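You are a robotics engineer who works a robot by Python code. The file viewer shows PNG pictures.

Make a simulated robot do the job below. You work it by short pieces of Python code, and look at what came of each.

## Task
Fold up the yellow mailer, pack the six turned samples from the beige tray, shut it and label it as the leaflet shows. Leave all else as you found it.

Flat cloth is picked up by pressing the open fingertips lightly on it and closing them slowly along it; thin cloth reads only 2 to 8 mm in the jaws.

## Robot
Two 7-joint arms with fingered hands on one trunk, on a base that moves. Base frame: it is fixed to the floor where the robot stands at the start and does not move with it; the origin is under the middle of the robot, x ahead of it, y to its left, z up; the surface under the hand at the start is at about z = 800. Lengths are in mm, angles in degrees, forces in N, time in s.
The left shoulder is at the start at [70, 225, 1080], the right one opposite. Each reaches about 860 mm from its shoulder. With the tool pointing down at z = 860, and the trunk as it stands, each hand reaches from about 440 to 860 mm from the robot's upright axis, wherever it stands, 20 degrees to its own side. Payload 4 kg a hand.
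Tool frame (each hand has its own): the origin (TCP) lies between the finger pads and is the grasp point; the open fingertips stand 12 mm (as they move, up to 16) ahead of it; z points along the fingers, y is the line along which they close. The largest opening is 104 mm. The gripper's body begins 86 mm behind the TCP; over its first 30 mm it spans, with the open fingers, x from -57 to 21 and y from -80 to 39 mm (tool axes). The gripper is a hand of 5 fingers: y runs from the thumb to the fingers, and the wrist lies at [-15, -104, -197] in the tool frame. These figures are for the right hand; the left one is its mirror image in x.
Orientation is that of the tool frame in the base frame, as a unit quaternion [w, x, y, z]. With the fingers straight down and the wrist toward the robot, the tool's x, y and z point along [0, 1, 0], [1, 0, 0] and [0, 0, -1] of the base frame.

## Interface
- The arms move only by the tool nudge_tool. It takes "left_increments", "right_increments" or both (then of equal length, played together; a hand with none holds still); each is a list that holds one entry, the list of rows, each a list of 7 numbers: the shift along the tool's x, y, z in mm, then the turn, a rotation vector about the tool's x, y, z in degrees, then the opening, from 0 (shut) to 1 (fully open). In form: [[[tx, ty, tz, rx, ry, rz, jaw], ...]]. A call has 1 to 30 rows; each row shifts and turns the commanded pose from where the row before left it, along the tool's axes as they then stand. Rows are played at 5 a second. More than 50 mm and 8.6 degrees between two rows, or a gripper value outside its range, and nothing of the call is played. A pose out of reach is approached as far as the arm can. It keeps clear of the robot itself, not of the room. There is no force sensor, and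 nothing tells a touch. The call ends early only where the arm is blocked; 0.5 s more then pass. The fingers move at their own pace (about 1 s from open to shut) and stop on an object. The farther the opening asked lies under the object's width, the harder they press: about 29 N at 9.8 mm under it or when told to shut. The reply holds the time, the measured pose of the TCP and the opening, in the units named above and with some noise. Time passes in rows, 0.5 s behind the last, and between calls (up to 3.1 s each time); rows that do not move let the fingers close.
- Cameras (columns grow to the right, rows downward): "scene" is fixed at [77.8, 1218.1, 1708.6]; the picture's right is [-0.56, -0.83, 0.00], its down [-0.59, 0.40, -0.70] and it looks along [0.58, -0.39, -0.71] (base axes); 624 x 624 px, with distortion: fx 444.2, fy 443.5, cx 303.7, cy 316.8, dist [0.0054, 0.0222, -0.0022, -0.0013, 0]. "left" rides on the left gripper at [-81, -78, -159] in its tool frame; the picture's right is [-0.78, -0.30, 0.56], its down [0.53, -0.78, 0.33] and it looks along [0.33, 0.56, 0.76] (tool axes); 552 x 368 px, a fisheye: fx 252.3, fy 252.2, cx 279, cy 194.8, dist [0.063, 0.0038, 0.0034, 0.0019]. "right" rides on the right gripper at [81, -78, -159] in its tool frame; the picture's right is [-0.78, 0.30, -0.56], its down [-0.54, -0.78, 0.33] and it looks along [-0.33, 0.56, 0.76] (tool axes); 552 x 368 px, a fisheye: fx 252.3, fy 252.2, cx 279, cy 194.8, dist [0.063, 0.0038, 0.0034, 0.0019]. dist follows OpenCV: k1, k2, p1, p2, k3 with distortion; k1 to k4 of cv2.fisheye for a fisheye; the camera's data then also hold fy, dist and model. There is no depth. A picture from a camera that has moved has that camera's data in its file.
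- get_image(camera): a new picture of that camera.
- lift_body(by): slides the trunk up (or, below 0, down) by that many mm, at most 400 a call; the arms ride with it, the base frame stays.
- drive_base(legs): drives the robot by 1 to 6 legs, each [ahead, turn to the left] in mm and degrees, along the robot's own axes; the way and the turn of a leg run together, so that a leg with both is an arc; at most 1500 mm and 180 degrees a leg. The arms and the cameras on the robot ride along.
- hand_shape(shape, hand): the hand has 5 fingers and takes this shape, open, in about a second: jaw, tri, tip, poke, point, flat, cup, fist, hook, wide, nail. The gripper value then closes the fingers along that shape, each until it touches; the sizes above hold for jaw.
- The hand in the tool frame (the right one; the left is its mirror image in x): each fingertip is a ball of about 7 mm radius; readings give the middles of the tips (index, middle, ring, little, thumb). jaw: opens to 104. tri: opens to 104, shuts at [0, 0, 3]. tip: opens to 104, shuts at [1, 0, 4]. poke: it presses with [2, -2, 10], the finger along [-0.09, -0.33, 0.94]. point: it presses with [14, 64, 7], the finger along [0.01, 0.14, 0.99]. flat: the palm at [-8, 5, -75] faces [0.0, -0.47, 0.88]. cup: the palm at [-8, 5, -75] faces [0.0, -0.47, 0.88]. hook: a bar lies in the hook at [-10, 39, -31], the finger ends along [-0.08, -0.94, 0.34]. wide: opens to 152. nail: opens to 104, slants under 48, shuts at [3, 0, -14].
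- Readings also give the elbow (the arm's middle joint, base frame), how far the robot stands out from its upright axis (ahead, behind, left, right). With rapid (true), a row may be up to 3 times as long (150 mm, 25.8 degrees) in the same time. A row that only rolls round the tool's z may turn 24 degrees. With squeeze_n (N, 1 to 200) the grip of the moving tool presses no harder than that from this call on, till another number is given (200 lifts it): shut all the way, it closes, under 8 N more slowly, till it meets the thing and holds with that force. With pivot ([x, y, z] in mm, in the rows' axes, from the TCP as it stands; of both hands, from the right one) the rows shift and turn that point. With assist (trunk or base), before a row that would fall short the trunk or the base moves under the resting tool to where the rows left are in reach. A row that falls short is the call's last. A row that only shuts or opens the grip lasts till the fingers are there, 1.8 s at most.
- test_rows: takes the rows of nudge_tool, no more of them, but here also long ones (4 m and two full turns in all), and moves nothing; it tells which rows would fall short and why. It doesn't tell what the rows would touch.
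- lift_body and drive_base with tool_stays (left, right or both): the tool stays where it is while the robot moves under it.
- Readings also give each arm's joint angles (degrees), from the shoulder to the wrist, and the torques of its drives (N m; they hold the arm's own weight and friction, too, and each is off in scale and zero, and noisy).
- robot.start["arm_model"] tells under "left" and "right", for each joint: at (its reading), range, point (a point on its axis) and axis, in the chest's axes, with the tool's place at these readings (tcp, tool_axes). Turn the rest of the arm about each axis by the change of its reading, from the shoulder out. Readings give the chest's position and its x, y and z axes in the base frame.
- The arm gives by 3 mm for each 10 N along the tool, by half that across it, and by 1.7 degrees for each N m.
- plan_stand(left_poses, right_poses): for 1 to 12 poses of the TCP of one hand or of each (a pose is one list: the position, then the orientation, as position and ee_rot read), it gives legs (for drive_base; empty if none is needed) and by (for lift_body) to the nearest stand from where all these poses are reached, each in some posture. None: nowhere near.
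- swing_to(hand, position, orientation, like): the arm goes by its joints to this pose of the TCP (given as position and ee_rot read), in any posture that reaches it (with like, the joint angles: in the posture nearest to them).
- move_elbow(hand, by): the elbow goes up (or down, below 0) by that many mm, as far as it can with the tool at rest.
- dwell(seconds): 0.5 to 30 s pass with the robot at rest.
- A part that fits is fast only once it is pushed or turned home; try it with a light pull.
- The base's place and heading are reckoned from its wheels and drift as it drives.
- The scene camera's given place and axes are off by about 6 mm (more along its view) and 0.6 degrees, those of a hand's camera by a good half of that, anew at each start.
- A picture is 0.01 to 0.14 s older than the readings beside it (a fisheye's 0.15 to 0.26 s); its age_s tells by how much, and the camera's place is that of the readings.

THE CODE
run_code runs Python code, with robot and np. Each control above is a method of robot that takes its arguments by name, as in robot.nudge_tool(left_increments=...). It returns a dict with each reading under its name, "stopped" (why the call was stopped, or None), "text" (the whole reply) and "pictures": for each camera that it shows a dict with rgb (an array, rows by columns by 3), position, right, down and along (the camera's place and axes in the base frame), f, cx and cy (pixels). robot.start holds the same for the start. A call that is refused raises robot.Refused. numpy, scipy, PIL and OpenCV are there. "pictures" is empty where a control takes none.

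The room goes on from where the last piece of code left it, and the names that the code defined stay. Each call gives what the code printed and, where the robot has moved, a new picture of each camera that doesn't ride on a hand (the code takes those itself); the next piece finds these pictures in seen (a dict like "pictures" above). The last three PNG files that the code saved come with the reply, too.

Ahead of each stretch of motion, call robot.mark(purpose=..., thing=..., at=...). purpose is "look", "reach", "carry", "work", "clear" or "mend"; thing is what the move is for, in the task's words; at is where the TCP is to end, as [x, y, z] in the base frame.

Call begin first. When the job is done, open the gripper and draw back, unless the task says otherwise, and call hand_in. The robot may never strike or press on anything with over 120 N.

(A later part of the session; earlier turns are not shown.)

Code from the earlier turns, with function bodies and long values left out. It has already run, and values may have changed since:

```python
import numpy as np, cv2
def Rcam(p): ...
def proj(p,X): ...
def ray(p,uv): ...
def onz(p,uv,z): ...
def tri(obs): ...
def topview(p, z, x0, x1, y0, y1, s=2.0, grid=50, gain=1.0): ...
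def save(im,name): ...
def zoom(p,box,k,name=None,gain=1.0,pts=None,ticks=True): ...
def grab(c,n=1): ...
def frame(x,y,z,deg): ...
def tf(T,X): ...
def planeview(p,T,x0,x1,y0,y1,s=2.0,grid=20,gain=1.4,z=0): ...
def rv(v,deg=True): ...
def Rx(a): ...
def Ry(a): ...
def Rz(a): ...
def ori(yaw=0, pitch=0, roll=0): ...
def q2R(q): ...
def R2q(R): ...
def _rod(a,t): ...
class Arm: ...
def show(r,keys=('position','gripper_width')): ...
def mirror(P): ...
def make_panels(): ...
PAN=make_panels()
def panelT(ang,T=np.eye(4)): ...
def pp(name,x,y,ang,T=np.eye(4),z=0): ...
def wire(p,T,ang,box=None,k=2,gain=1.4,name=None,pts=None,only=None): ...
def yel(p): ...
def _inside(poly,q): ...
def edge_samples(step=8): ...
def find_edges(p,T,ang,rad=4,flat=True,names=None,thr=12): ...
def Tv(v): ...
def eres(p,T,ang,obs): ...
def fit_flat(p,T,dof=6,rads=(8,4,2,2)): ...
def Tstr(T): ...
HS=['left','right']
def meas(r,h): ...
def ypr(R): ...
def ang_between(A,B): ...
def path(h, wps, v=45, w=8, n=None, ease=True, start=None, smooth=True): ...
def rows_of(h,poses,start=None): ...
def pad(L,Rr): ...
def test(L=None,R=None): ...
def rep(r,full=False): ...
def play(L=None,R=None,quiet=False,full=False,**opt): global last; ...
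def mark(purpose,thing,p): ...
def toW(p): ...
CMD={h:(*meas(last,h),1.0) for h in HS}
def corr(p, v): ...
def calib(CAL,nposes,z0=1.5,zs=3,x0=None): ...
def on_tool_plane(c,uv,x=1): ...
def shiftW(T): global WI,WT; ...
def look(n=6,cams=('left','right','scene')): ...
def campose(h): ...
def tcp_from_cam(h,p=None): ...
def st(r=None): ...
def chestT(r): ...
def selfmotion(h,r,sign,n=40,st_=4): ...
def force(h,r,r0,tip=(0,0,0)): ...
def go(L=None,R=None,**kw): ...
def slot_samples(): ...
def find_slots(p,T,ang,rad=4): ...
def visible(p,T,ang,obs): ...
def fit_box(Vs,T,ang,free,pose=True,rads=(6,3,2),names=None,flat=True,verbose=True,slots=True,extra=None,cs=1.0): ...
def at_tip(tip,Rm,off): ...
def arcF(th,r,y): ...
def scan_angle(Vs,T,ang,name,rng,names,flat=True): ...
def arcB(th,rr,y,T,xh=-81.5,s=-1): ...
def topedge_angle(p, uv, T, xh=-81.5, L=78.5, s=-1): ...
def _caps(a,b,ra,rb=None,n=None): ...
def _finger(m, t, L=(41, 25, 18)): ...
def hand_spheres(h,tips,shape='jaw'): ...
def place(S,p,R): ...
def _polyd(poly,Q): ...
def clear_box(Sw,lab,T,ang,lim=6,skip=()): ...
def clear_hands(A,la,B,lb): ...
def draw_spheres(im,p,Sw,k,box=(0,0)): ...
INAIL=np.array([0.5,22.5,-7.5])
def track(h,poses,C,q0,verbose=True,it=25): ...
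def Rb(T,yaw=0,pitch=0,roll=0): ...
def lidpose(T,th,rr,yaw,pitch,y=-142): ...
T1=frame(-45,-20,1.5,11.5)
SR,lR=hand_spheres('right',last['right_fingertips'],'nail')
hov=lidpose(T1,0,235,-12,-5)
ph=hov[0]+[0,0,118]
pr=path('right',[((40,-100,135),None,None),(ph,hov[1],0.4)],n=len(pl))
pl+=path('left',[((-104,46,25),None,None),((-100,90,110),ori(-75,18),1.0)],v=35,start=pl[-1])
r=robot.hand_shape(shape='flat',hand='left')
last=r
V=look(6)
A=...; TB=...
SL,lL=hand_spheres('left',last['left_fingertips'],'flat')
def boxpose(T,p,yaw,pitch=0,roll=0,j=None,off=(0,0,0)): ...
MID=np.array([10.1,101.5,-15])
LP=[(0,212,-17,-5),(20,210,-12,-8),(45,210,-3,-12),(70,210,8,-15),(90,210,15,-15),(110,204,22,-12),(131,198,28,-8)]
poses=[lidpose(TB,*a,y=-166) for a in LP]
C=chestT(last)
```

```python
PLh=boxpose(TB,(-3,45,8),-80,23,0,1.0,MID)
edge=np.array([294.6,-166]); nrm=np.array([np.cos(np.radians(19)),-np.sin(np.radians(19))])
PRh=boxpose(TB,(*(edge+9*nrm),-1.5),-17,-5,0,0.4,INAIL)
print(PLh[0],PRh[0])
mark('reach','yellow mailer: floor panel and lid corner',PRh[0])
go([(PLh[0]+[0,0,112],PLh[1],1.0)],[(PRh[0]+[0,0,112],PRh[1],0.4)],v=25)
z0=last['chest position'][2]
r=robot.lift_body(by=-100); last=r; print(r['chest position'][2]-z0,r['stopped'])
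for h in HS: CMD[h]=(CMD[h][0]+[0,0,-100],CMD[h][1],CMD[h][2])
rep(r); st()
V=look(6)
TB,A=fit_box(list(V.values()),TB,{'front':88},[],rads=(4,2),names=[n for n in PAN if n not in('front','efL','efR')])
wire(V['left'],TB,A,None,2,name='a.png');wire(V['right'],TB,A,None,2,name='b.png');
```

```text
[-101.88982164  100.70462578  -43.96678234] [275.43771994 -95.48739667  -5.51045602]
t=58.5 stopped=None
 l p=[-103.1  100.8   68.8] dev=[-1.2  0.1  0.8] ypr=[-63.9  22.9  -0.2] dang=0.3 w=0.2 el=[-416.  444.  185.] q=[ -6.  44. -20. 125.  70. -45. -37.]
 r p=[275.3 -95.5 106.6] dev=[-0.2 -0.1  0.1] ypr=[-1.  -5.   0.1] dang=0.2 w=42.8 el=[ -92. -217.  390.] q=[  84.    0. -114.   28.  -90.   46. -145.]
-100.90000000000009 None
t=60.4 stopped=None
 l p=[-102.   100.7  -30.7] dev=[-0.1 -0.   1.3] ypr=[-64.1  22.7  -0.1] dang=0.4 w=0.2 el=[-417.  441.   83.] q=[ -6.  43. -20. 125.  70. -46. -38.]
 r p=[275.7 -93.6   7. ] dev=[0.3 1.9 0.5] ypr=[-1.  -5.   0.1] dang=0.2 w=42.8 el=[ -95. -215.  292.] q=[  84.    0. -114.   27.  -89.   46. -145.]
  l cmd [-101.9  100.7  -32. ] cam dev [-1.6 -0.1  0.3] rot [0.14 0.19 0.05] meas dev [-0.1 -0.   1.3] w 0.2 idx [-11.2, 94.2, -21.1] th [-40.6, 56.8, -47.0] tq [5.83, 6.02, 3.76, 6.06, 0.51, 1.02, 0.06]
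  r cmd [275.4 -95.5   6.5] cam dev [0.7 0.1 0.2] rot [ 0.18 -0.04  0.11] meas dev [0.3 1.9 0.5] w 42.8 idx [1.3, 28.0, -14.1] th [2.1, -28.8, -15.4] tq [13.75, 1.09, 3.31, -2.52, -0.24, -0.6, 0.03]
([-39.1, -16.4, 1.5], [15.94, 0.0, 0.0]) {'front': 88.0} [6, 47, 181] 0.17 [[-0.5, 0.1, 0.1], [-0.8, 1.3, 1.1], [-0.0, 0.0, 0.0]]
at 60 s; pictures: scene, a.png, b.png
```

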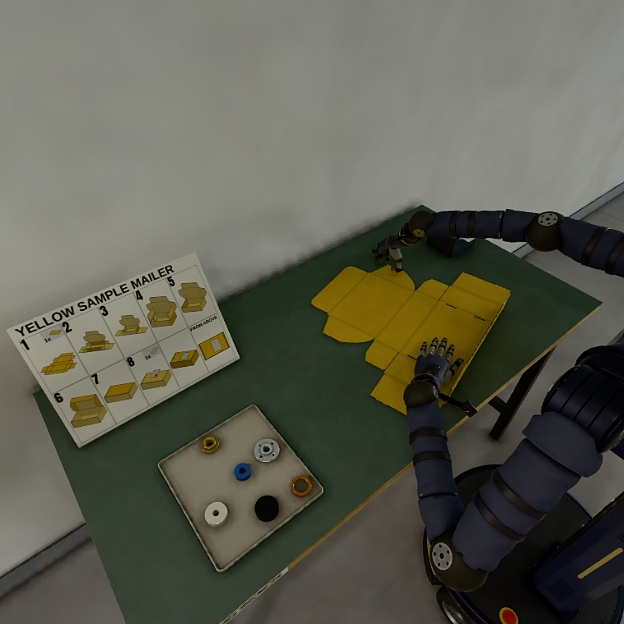

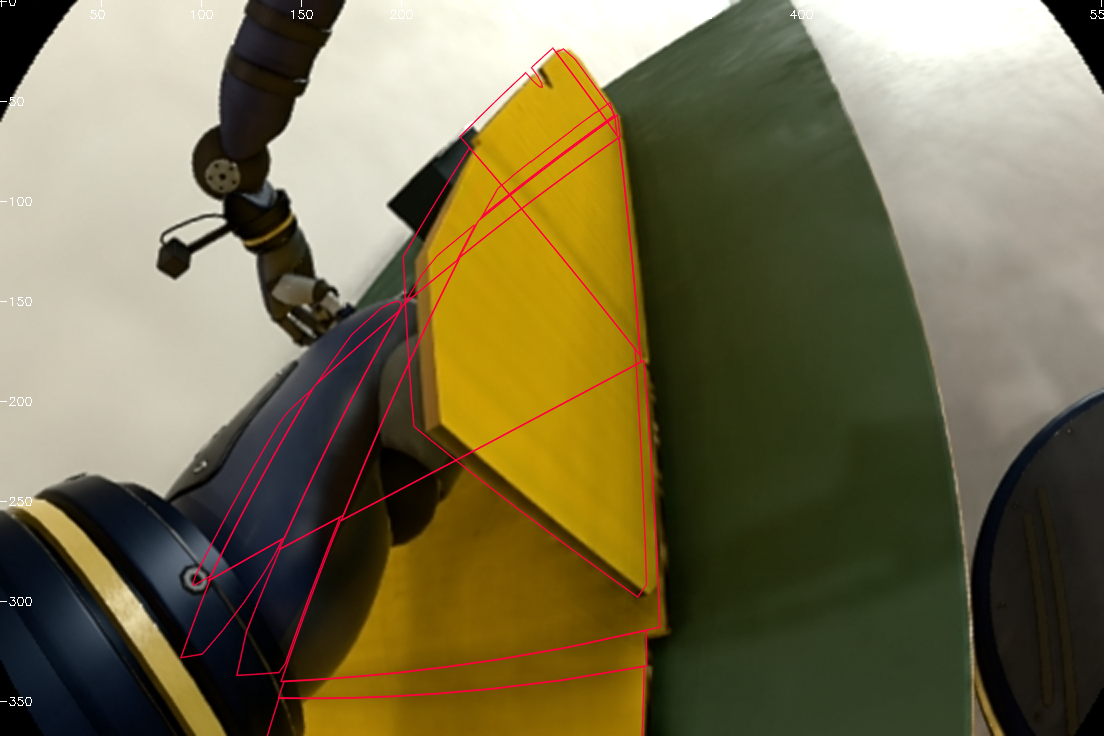

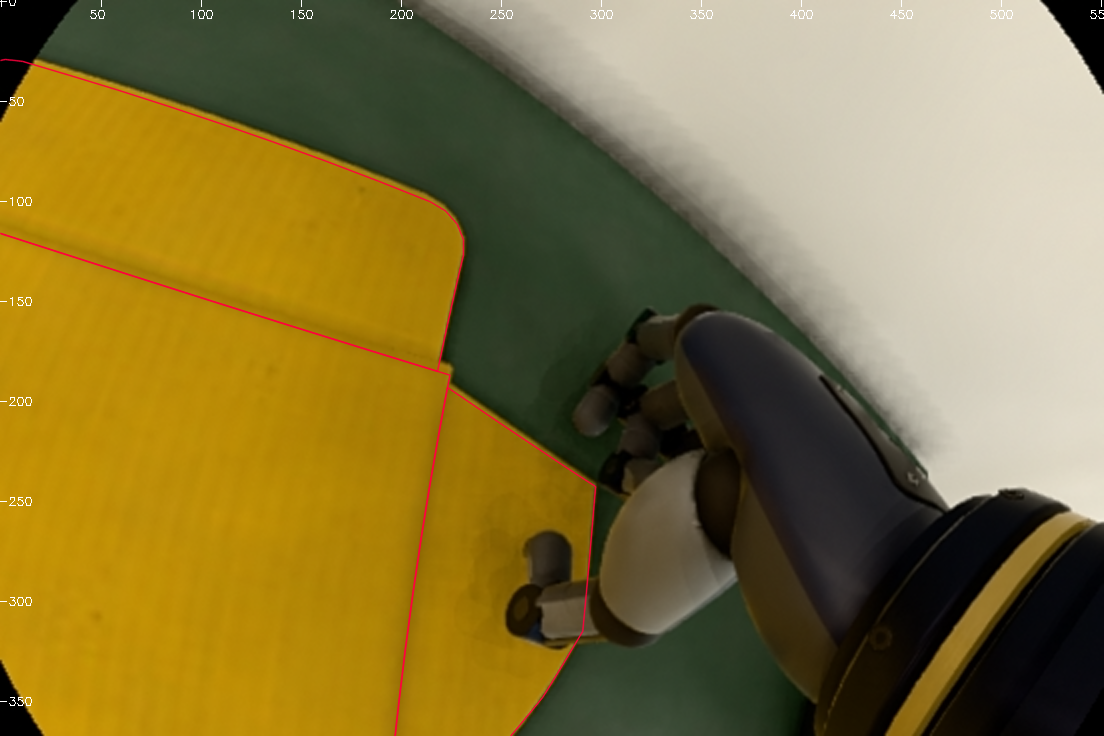

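```python
rF=last; print(last['left_fingertips'])
zl=-32; zr=6.5; Fl=Fr=np.zeros(3)
for dl,dr in [(-50,-4),(-55,-5.5),(-60,-7),(-65,-8)]:
    L=[((*CMD['left'][0][:2],dl),None,None)] if Fl[2]<17 else None; R=[((*CMD['right'][0][:2],dr),None,None)] if Fr[2]<1.8 else None
    if not(L or R): break
    r=go(L,R,quiet=True,v=7,ease=False)
    Fl=force('left',r,rF,(10,100,-12)); Fr=force('right',r,rF,INAIL)
    print(CMD['left'][0][2],Fl,np.round(meas(r,'left')[0],1),r['left_fingertips'],'\n   |',CMD['right'][0][2],Fr,r['right_fingertips'][0],np.round(meas(r,'right')[0],1))
st()
V=look(6); zoom(V['right'],(230,150,350,300),7,'b.png',1.8);
```

```text
[[-11.2, 94.2, -21.1], [10.4, 106.2, -19.3], [32.4, 97.3, -24.2], [55.1, 72.9, -32.2], [-40.6, 56.8, -47.0]]
-50.0 [ 2.3 -3.7 -1. ] [-103.7   99.7  -46.4] [[-11.2, 94.2, -21.1], [10.4, 106.2, -19.3], [32.4, 97.3, -24.2], [55.2, 74.2, -34.0], [-40.6, 56.8, -47.0]] 
   | -4.0 [ 0.6 -0.  -0.2] [1.3, 28.0, -14.1] [275.8 -95.1  -4.4]
-55.0 [ 1.8 -2.2  0.4] [-102.5  100.6  -53.2] [[-12.3, 96.7, -26.7], [9.9, 107.5, -21.0], [32.4, 97.3, -24.2], [54.4, 75.2, -34.8], [-40.6, 56.8, -47.0]] 
   | -5.5 [ 1.1 -0.3  0.8] [1.3, 28.0, -14.1] [274.3 -94.7  -4.3]
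-60.0 [ 3.  -3.5  4.7] [-102.8  101.3  -55.4] [[-12.1, 97.9, -25.5], [11.5, 108.3, -21.0], [33.6, 98.5, -24.9], [54.4, 75.2, -34.8], [-40.6, 56.8, -47.0]] 
   | -7.0 [ 0.6 -0.4  3.2] [0.5, 27.2, -14.4] [274.7 -94.6  -4.5]
-65.0 [ 2.  -1.2  8.4] [-101.8   99.4  -57.5] [[-12.1, 97.9, -25.5], [12.1, 108.6, -22.4], [32.9, 98.8, -26.0], [55.1, 76.4, -38.1], [-40.6, 56.8, -47.0]] 
   | -7.0 [ 1.  -0.5  2.6] [0.5, 27.2, -14.4] [274.5 -94.5  -3.8]
  l cmd [-101.9  100.7  -65. ] cam dev [-0.2 -0.7  7.2] rot [-1.51 -0.93  0.06] meas dev [ 0.1 -1.3  7.5] w 0.1 idx [-12.1, 97.9, -25.5] th [-40.6, 56.8, -47.0] tq [1.69, 7.61, 1.56, 2.37, -0.5, -0.88, -0.06]
  r cmd [275.4 -95.5  -7. ] cam dev [-0.9  1.6  2.2] rot [ 0.14 -0.35  0.01] meas dev [-0.9  1.   3.2] w 42.0 idx [0.5, 27.2, -14.4] th [2.1, -28.8, -15.4] tq [11.98, 1.03, 2.69, -1.22, -0.06, -0.26, 0.05]
at 64 s; pictures: scene, b.png
```

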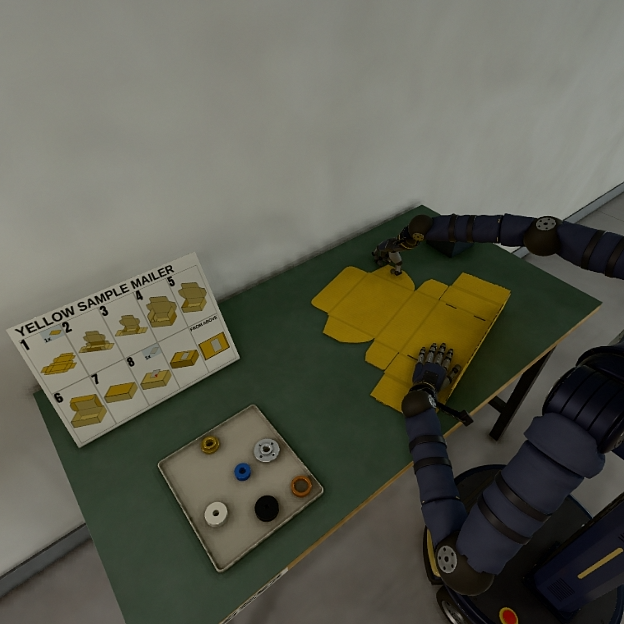

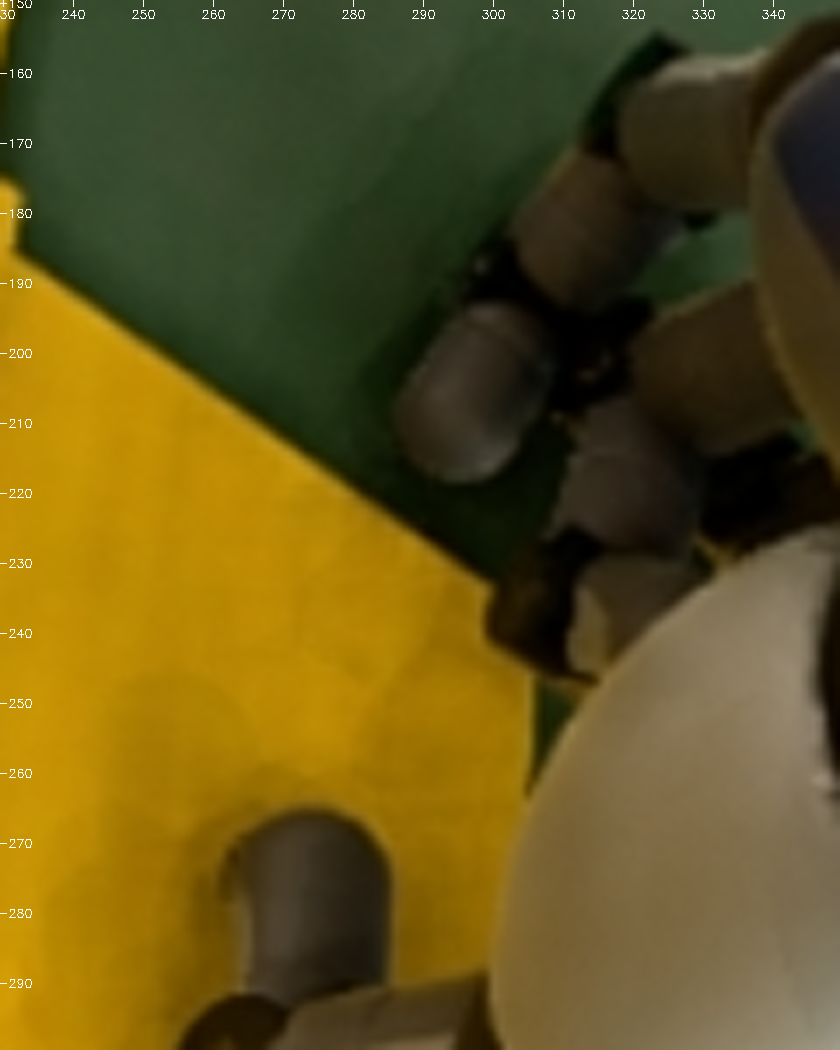

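```python
nW=TB[:3,:3]@np.r_[nrm,0]; p0=CMD['right'][0].copy(); p0[2]=-6.3
mark('work','yellow mailer: back wall',p0-11*nW)
r=go([((*CMD['left'][0][:2],-75),None,None)],[(p0-5*nW,None,None)],quiet=True,v=4,ease=False)
print(force('left',r,rF,(10,100,-12)),force('right',r,rF,INAIL),r['left_fingertips'],np.round(meas(r,'left')[0],1))
r2=r
for d in [8,10,11.5,13,14.5]:
    r=go(None,[(p0-d*nW,None,None)],quiet=True,v=3,ease=False)
    Fr=force('right',r,r2,INAIL); print(d,Fr,r['right_fingertips'][0],np.round(meas(r,'right')[0]-CMD['right'][0],1))
    if Fr@nW>3: break
st()
V=look(6); zoom(V['right'],(230,150,350,300),7,'b.png',1.8)
TB,A=fit_box(list(V.values()),TB,{'front':86},[],rads=(4,2),names=[n for n in PAN if n not in('front','efL','efR')])
```

```text
[ 2.2 -2.3 20.7] [2.9 0.9 2.2] [[-12.0, 96.7, -25.4], [9.9, 108.2, -20.7], [33.0, 99.1, -25.1], [55.6, 75.9, -36.2], [-41.0, 57.7, -48.2]] [-102.7   98.6  -59.1]
8 [ 0.1 -0.5 -1.3] [1.1, 28.2, -13.4] [-0.8 -0.   2.3]
10 [ 1.4 -0.4 -1.9] [0.8, 28.9, -13.8] [-0.3  0.3  2.3]
11.5 [ 1.6  0.3 -0.6] [0.5, 29.5, -12.6] [ 0.2 -0.8  2.3]
13 [ 5.3 -0.6 -2.1] [1.0, 29.7, -14.6] [ 0.8 -1.4  2.8]
  l cmd [-101.9  100.7  -75. ] cam dev [ 0.7 -3.3 16.4] rot [-3.12 -1.68 -0.04] meas dev [-0.3 -3.3 17.6] w 0.3 idx [-12.1, 97.4, -25.0] th [-40.4, 56.2, -47.1] tq [-3.49, 11.17, -0.97, -3.83, -2.85, -2.86, -0.32]
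  r cmd [262.5 -94.8  -6.3] cam dev [ 1.  -0.1  2.1] rot [ 0.2  -0.41  0.09] meas dev [ 0.8 -1.4  2.8] w 43.8 idx [1.0, 29.7, -14.6] th [2.1, -28.8, -15.4] tq [11.03, 0.62, 3.19, -0.18, 0.25, 0.69, -0.01]
([-39.4, -15.9, 1.5], [15.76, 0.0, 0.0]) {'front': 86.0} [8, 43, 186] 0.17 [[0.0, 0.1, 0.1], [-0.4, 1.7, 1.0], [-0.1, 0.0, 0.0]]
at 68 s; pictures: scene, b.png
```

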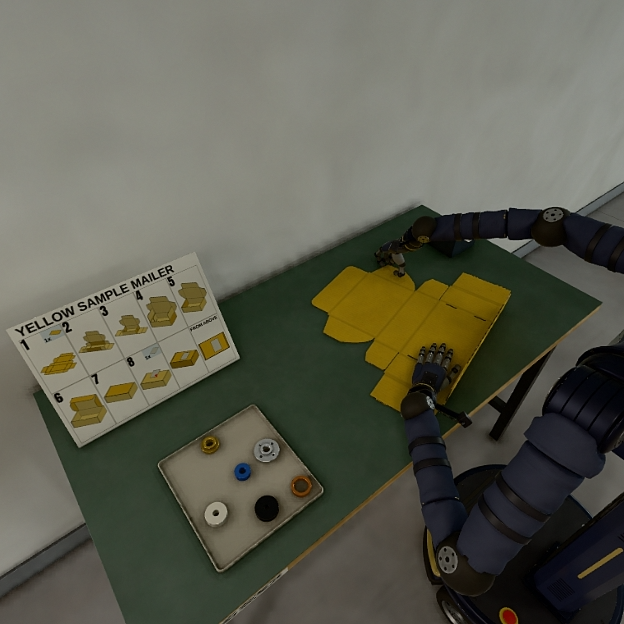

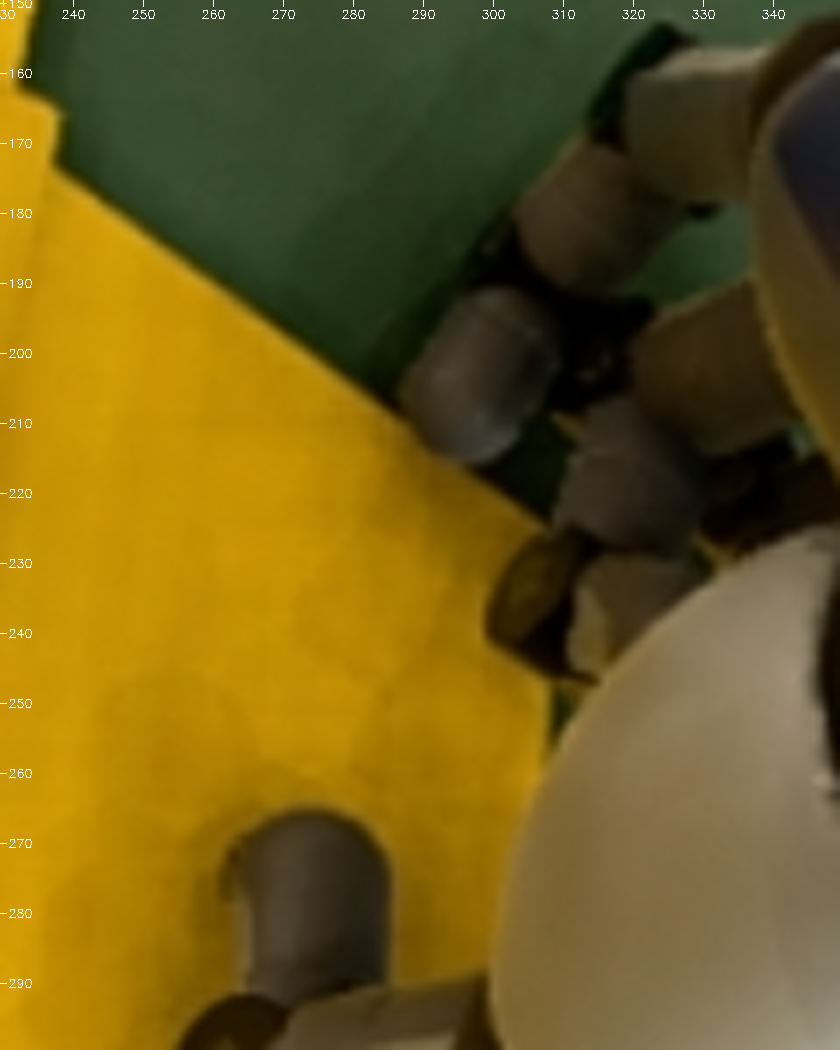

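```python
n0=tf(np.linalg.inv(TB),CMD['right'][0]+CMD['right'][1]@INAIL); print(n0)
r_0=n0[0]-81.5; y0=n0[1]
def lp(th,dr,yaw,pitch,dy=0): return lidpose(TB,th,r_0-dr,yaw,pitch,y0+dy)
poses=[lp(0,0.6,-17,-5,.2),lp(0.8,1.0,-17,-5,.3),lp(1.8,1.3,-17,-5,.4),lp(3.2,1.6,-17,-5.5,.5),lp(5,2,-17,-6,.6)]
r=play(None,poses,quiet=True); st(); print(force('right',r,rF,INAIL),r['right_fingertips'][0])
V=look(6); zoom(V['right'],(230,150,350,300),7,'b.png',1.8)
NF=[n for n in PAN if n not in('front','efL','efR')]
TB,A=fit_box(list(V.values()),TB,{'front':86,'back':4},['back','lid','wingR'],rads=(6,4,2),names=NF)
```

```text
[ 291.33773835 -164.1706968    -2.28954398]
  l cmd [-101.9  100.7  -75. ] cam dev [ 0.4 -2.8 16.6] rot [-3.15 -1.93 -0.09] meas dev [-0.7 -3.5 17.5] w 0.3 idx [-11.3, 96.0, -24.8] th [-39.5, 57.3, -46.6] tq [-1.9, 10.96, -0.71, -4.32, -2.62, -2.5, -0.19]
  r cmd [259.5 -94.9  14.5] cam dev [ 0.6 -2.4  0.4] rot [-0.21 -0.41 -0.14] meas dev [ 2.  -3.4  1.2] w 43.9 idx [1.0, 28.8, -14.3] th [2.1, -28.8, -15.4] tq [11.81, -2.43, 4.84, 0.21, 0.73, 0.47, -0.03]
[10.5 -2.2 -3. ] [1.0, 28.8, -14.3]
([-40.5, -16.3, 1.5], [15.51, 0.0, 0.0]) {'front': 86.0, 'back': 2.5, 'lid': 2.1, 'wingR': 3.1} [8, 42, 182] 0.16 [[0.7, 0.2, 0.0], [-0.9, 0.7, 1.3], [-0.0, 0.0, 0.0]]
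at 69 s; pictures: scene, b.png
```

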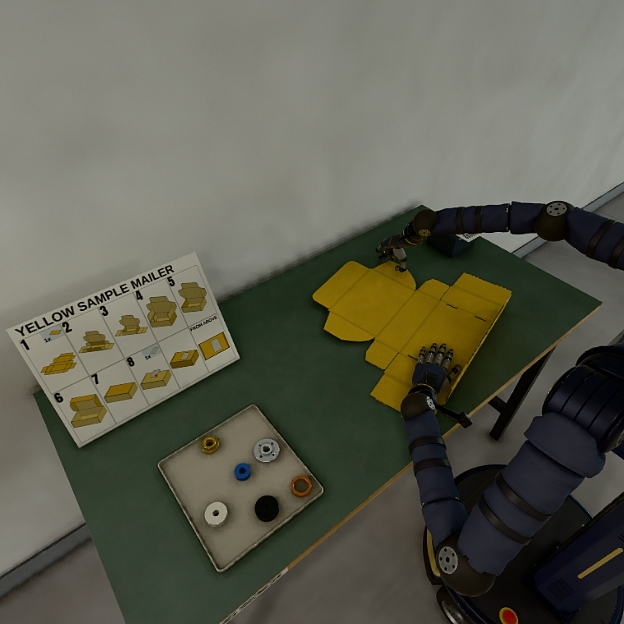

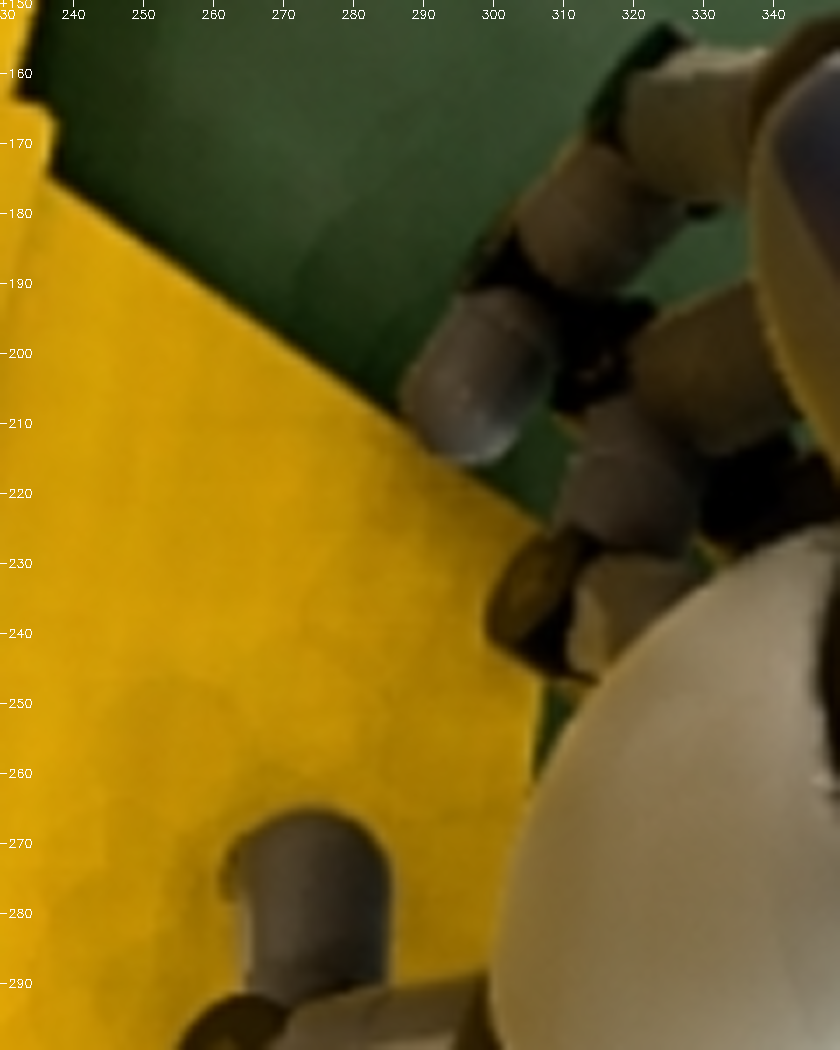

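```python
def relsync(): 
    n=tf(np.linalg.inv(TB),CMD['right'][0]+CMD['right'][1]@INAIL); return np.hypot(n[0]-81.5,n[2]),np.degrees(np.arctan2(n[2],n[0]-81.5)),n[1]
print(relsync()); rr,th,yy=relsync()
poses=[lidpose(TB,th+(25-th)*u,rr-2.0*u,-17+4*u,-6-4*u,yy+0.5*u) for u in [0.06,0.2,0.4,0.6,0.8,0.94,1]]
r=play(None,poses,quiet=True); st(); print(force('right',r,rF,INAIL),r['right_fingertips'][0])
V=look(6); zoom(V['right'],(230,150,350,300),7,'b.png',1.8)
TB,A=fit_box(list(V.values()),TB,{'front':86,'back':20,'lid':6,'wingR':3},['back','lid','wingR'],rads=(10,6,4,2),names=NF)
wire(V['scene'],TB,A,(280,200,560,440),5,name='a.png'); wire(V['right'],TB,A,None,2,name='c.png');
```

```text
(np.float64(209.6453953597212), np.float64(4.956779396377361), np.float64(-162.21856807284775))
  l cmd [-101.9  100.7  -75. ] cam dev [-0.2 -3.  16.5] rot [-3.08 -1.97 -0.25] meas dev [-0.1 -4.2 17.5] w 95.9 idx [-10.7, 96.4, -24.7] th [-37.9, 56.7, -46.9] tq [-1.48, 10.82, -0.54, -4.49, -2.81, -2.5, -0.09]
  r cmd [ 239.2 -101.5   85.8] cam dev [ 0.9 -2.2  3.4] rot [ 0.19 -0.41 -0.24] meas dev [ 1.2 -2.5  2.7] w 40.8 idx [1.8, 25.1, -15.2] th [2.1, -28.8, -15.4] tq [11.42, -0.34, 4.98, 0.28, 0.7, 0.54, -0.02]
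[ 9.1 -1.5 -1.6] [1.8, 25.1, -15.2]
([-41.3, -15.8, 1.5], [15.3, 0.0, 0.0]) {'front': 86.0, 'back': 8.9, 'lid': 18.7, 'wingR': 18.6} [38, 45, 185] 0.15 [[1.2, -0.7, 0.2], [-1.8, 0.4, 2.9], [-0.0, 0.0, 0.0]]
at 71 s; pictures: scene, b.png, a.png, c.png
```

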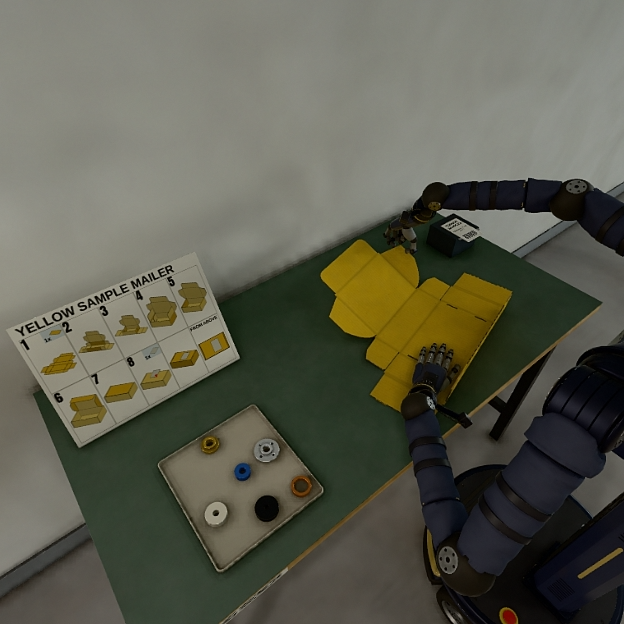

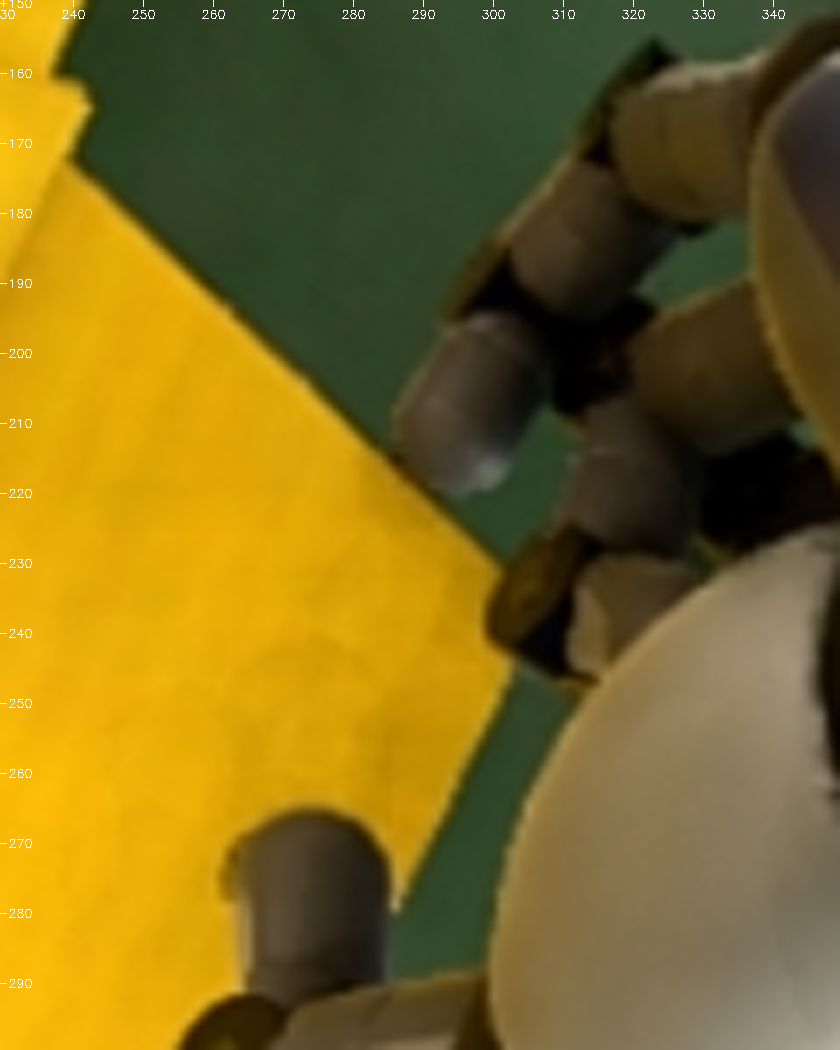

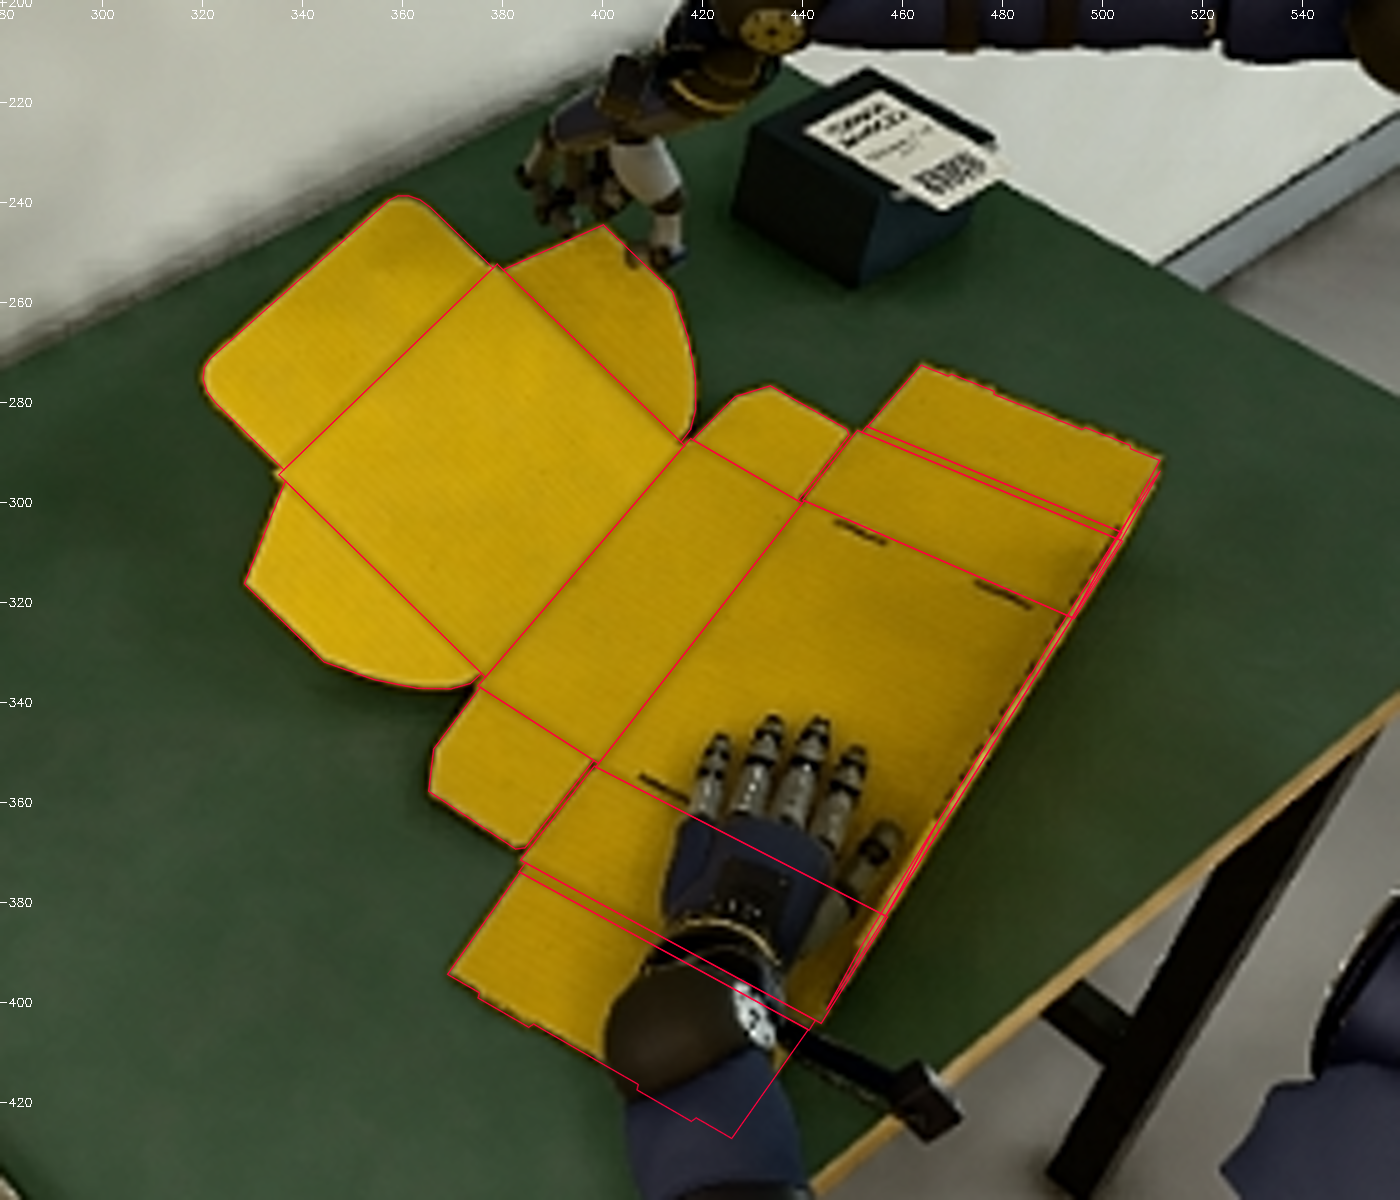

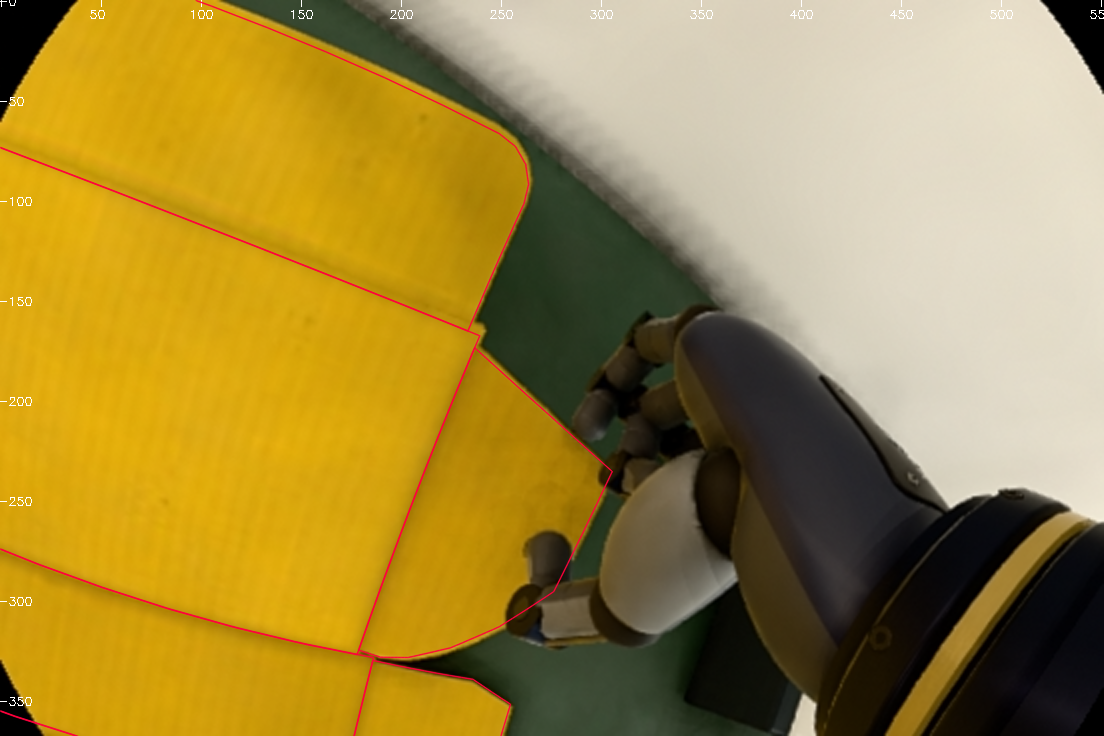

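```python
pm,Rm=meas(last,'right'); nail=pm+Rm@(INAIL+[0,25.1-28,-1]); print('nail in wing frame',tf(np.linalg.inv(panelT(A,TB)['wingR']),nail))
rr,th,yy=relsync(); print(rr,th,yy)
poses=[lidpose(TB,th+(46-th)*u,rr-1.0*min(1,3*u)-0.7*u,-13+5*u,-10-5*u,yy+0.5*u) for u in [0.06,0.2,0.4,0.6,0.8,0.94,1]]
r=play(None,poses,quiet=True); st(); print(force('right',r,rF,INAIL),r['right_fingertips'][0])
V=look(6); zoom(V['right'],(230,150,350,300),7,'b.png',1.8)
TB,A=fit_box(list(V.values()),TB,{'front':86,'back':28,'lid':21,'wingR':19},['back','lid','wingR'],rads=(10,6,4,2),names=NF)
wire(V['scene'],TB,A,(280,180,560,440),4,name='a.png'); wire(V['right'],TB,A,None,2,name='c.png');
```

```text
nail in wing frame [ 294.20823661 -167.57343196    4.20759687]
208.7943930013744 24.853061244243907 -161.38143434236142
  l cmd [-101.9  100.7  -75. ] cam dev [-1.5 -3.9 16.5] rot [-3.16 -1.96 -0.08] meas dev [-0.1 -4.1 17.6] w 0.1 idx [-12.2, 95.2, -24.9] th [-36.6, 58.7, -47.4] tq [-2.61, 10.51, -0.56, -4.05, -2.77, -2.64, -0.14]
  r cmd [ 195.1 -115.   149.1] cam dev [ 0.2  0.7 -1.1] rot [0.26 0.02 0.06] meas dev [ 0.4 -0.2 -1.2] w 42.8 idx [1.5, 28.2, -14.6] th [2.1, -28.8, -15.4] tq [13.0, 1.61, 6.09, -1.94, -0.26, -0.47, 0.08]
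[ 1.9 -0.6 -3.1] [1.5, 28.2, -14.6]
([-41.6, -16.0, 1.5], [15.18, 0.0, 0.0]) {'front': 86.0, 'back': -1.0, 'lid': 47.6, 'wingR': -2.8} [9, 42, 104] 0.07 [[-0.1, 0.1, 0.0], [0.3, 1.0, 0.8], [-0.0, 0.1, 0.0]]
at 74 s; pictures: scene, b.png, a.png, c.png
```

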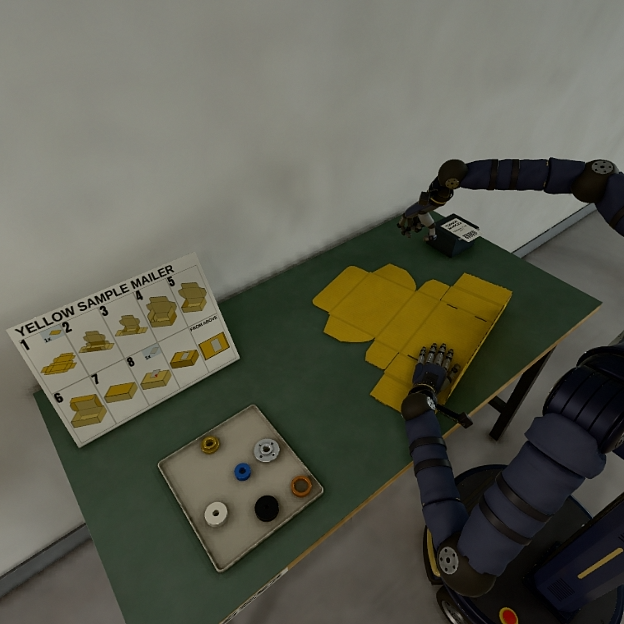

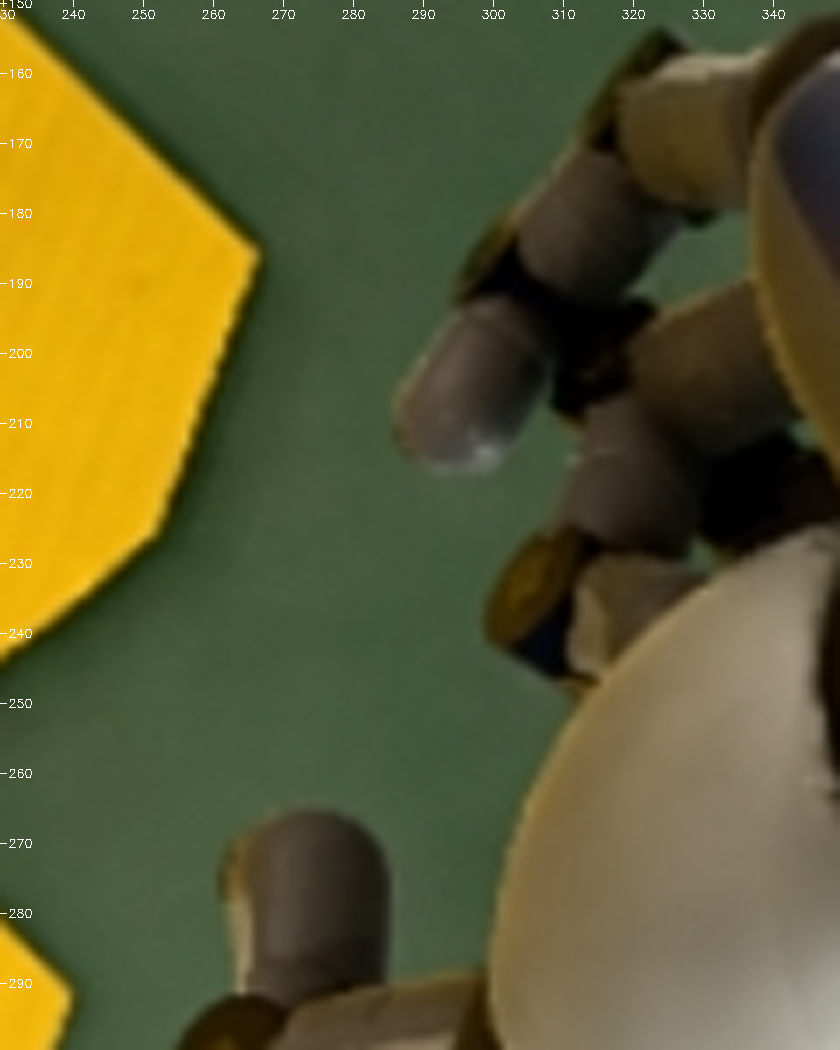

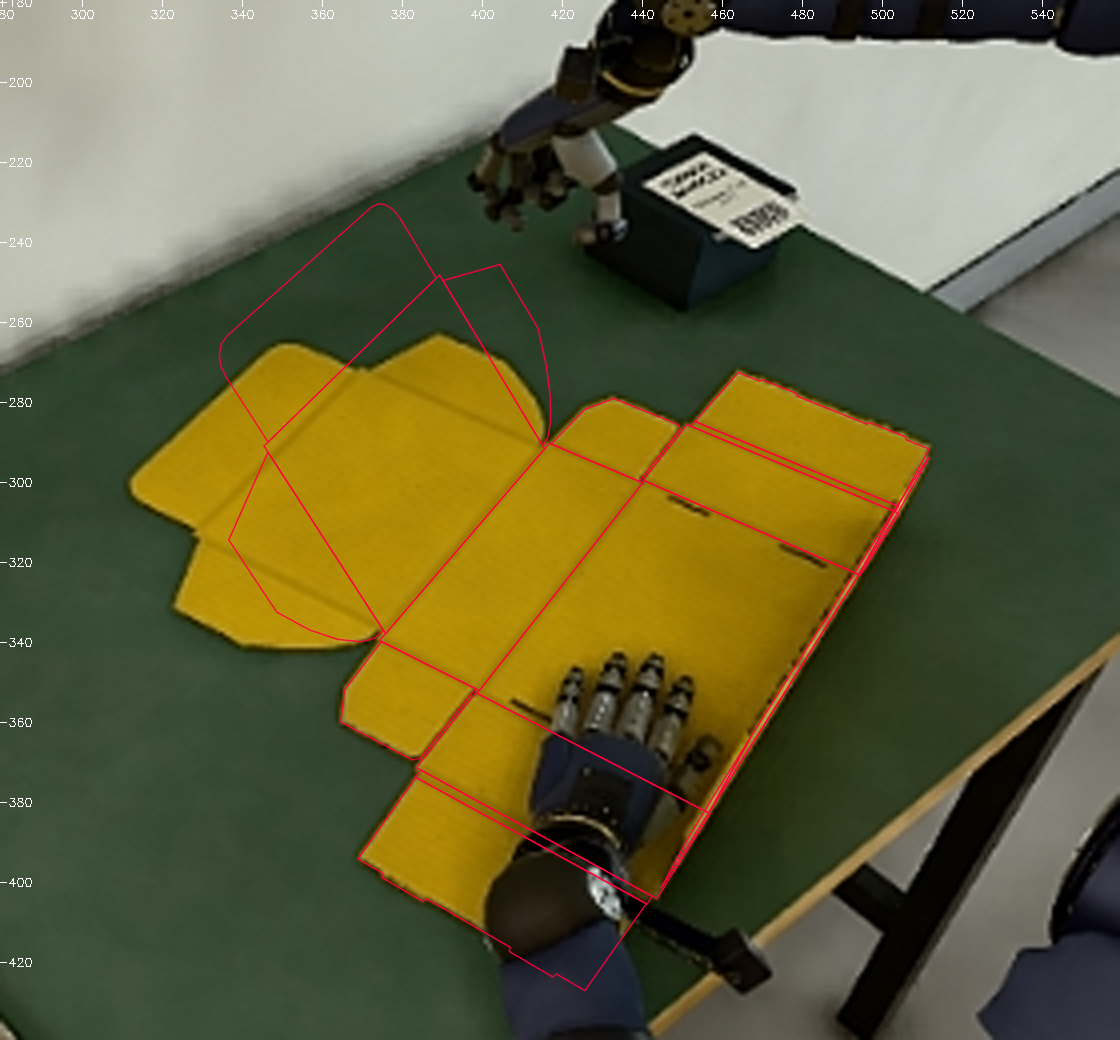

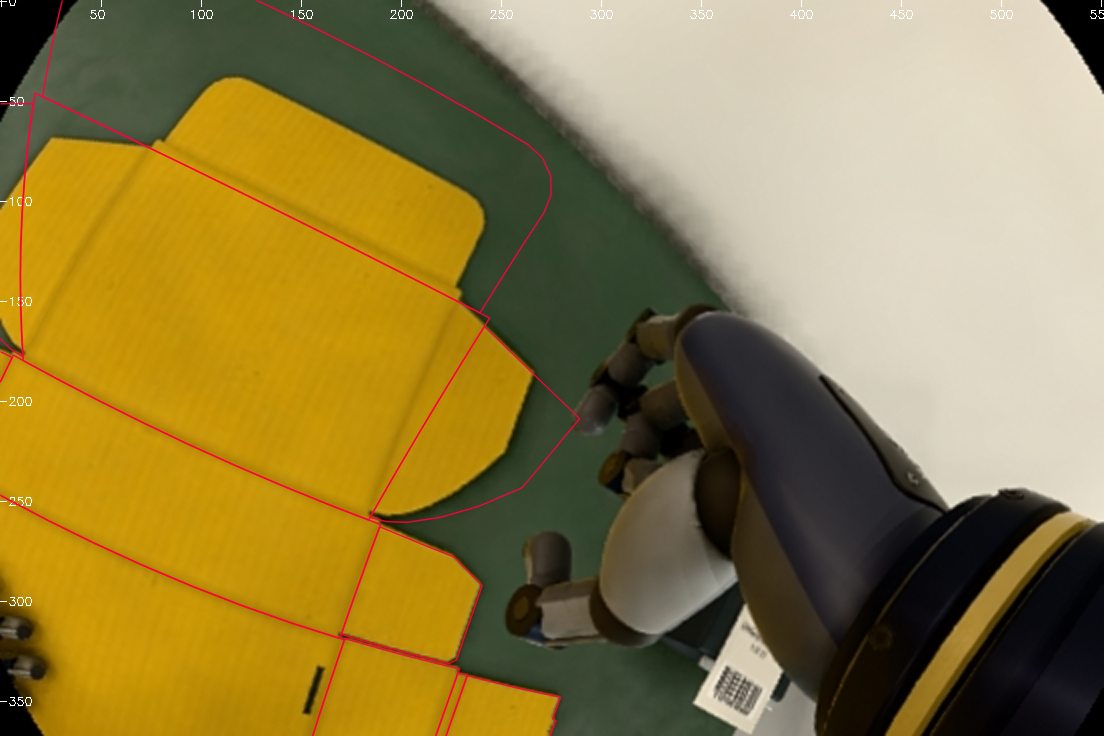

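```python
TB,A=fit_box(list(V.values()),TB,{'front':86,'back':0,'lid':3,'wingR':5},['back','lid','wingR','tuck','wingL'],rads=(8,5,3,2),names=NF)
wire(V['scene'],TB,A,(280,180,560,440),4,name='a.png'); wire(V['right'],TB,A,(0,0,320,368),4,name='c.png')
for n,x,y in [('wingR',287,-188),('wingR',228,-188),('wingR',202,-173),('wingR',182,-157),('lid',316,-118),('tuck',389,0),('back',158,-126)]: print(n,x,y,np.round(pp(n,x,y,A,frame(0,0,1.5,0)),1))
# dispenser
for a,b in [((441.5,225),None)]: pass
zoom(V['scene'],(420,200,490,265),14,'b.png',2.2);
```

```text
([-41.2, -15.7, 1.5], [15.22, 0.0, 0.0]) {'front': 86.0, 'back': -0.9, 'lid': 0.9, 'wingR': 2.5, 'tuck': 1.6, 'wingL': 1.3} [9, 111, 186] 0.16 [[-0.3, 0.1, 0.1], [0.6, 1.6, 1.3], [-0.1, 0.1, 0.0]]
wingR 287 -188 [ 287.  -187.9    3.2]
wingR 228 -188 [ 228.  -187.9    3.3]
wingR 202 -173 [ 202.  -172.9    2.6]
wingR 182 -157 [ 182. -157.    2.]
lid 316 -118 [ 3.16e+02 -1.18e+02  2.00e-01]
tuck 389 0 [389.    0.    2.2]
back 158 -126 [ 158.  -126.     0.3]
at 74 s; pictures: a.png, c.png, b.png
```

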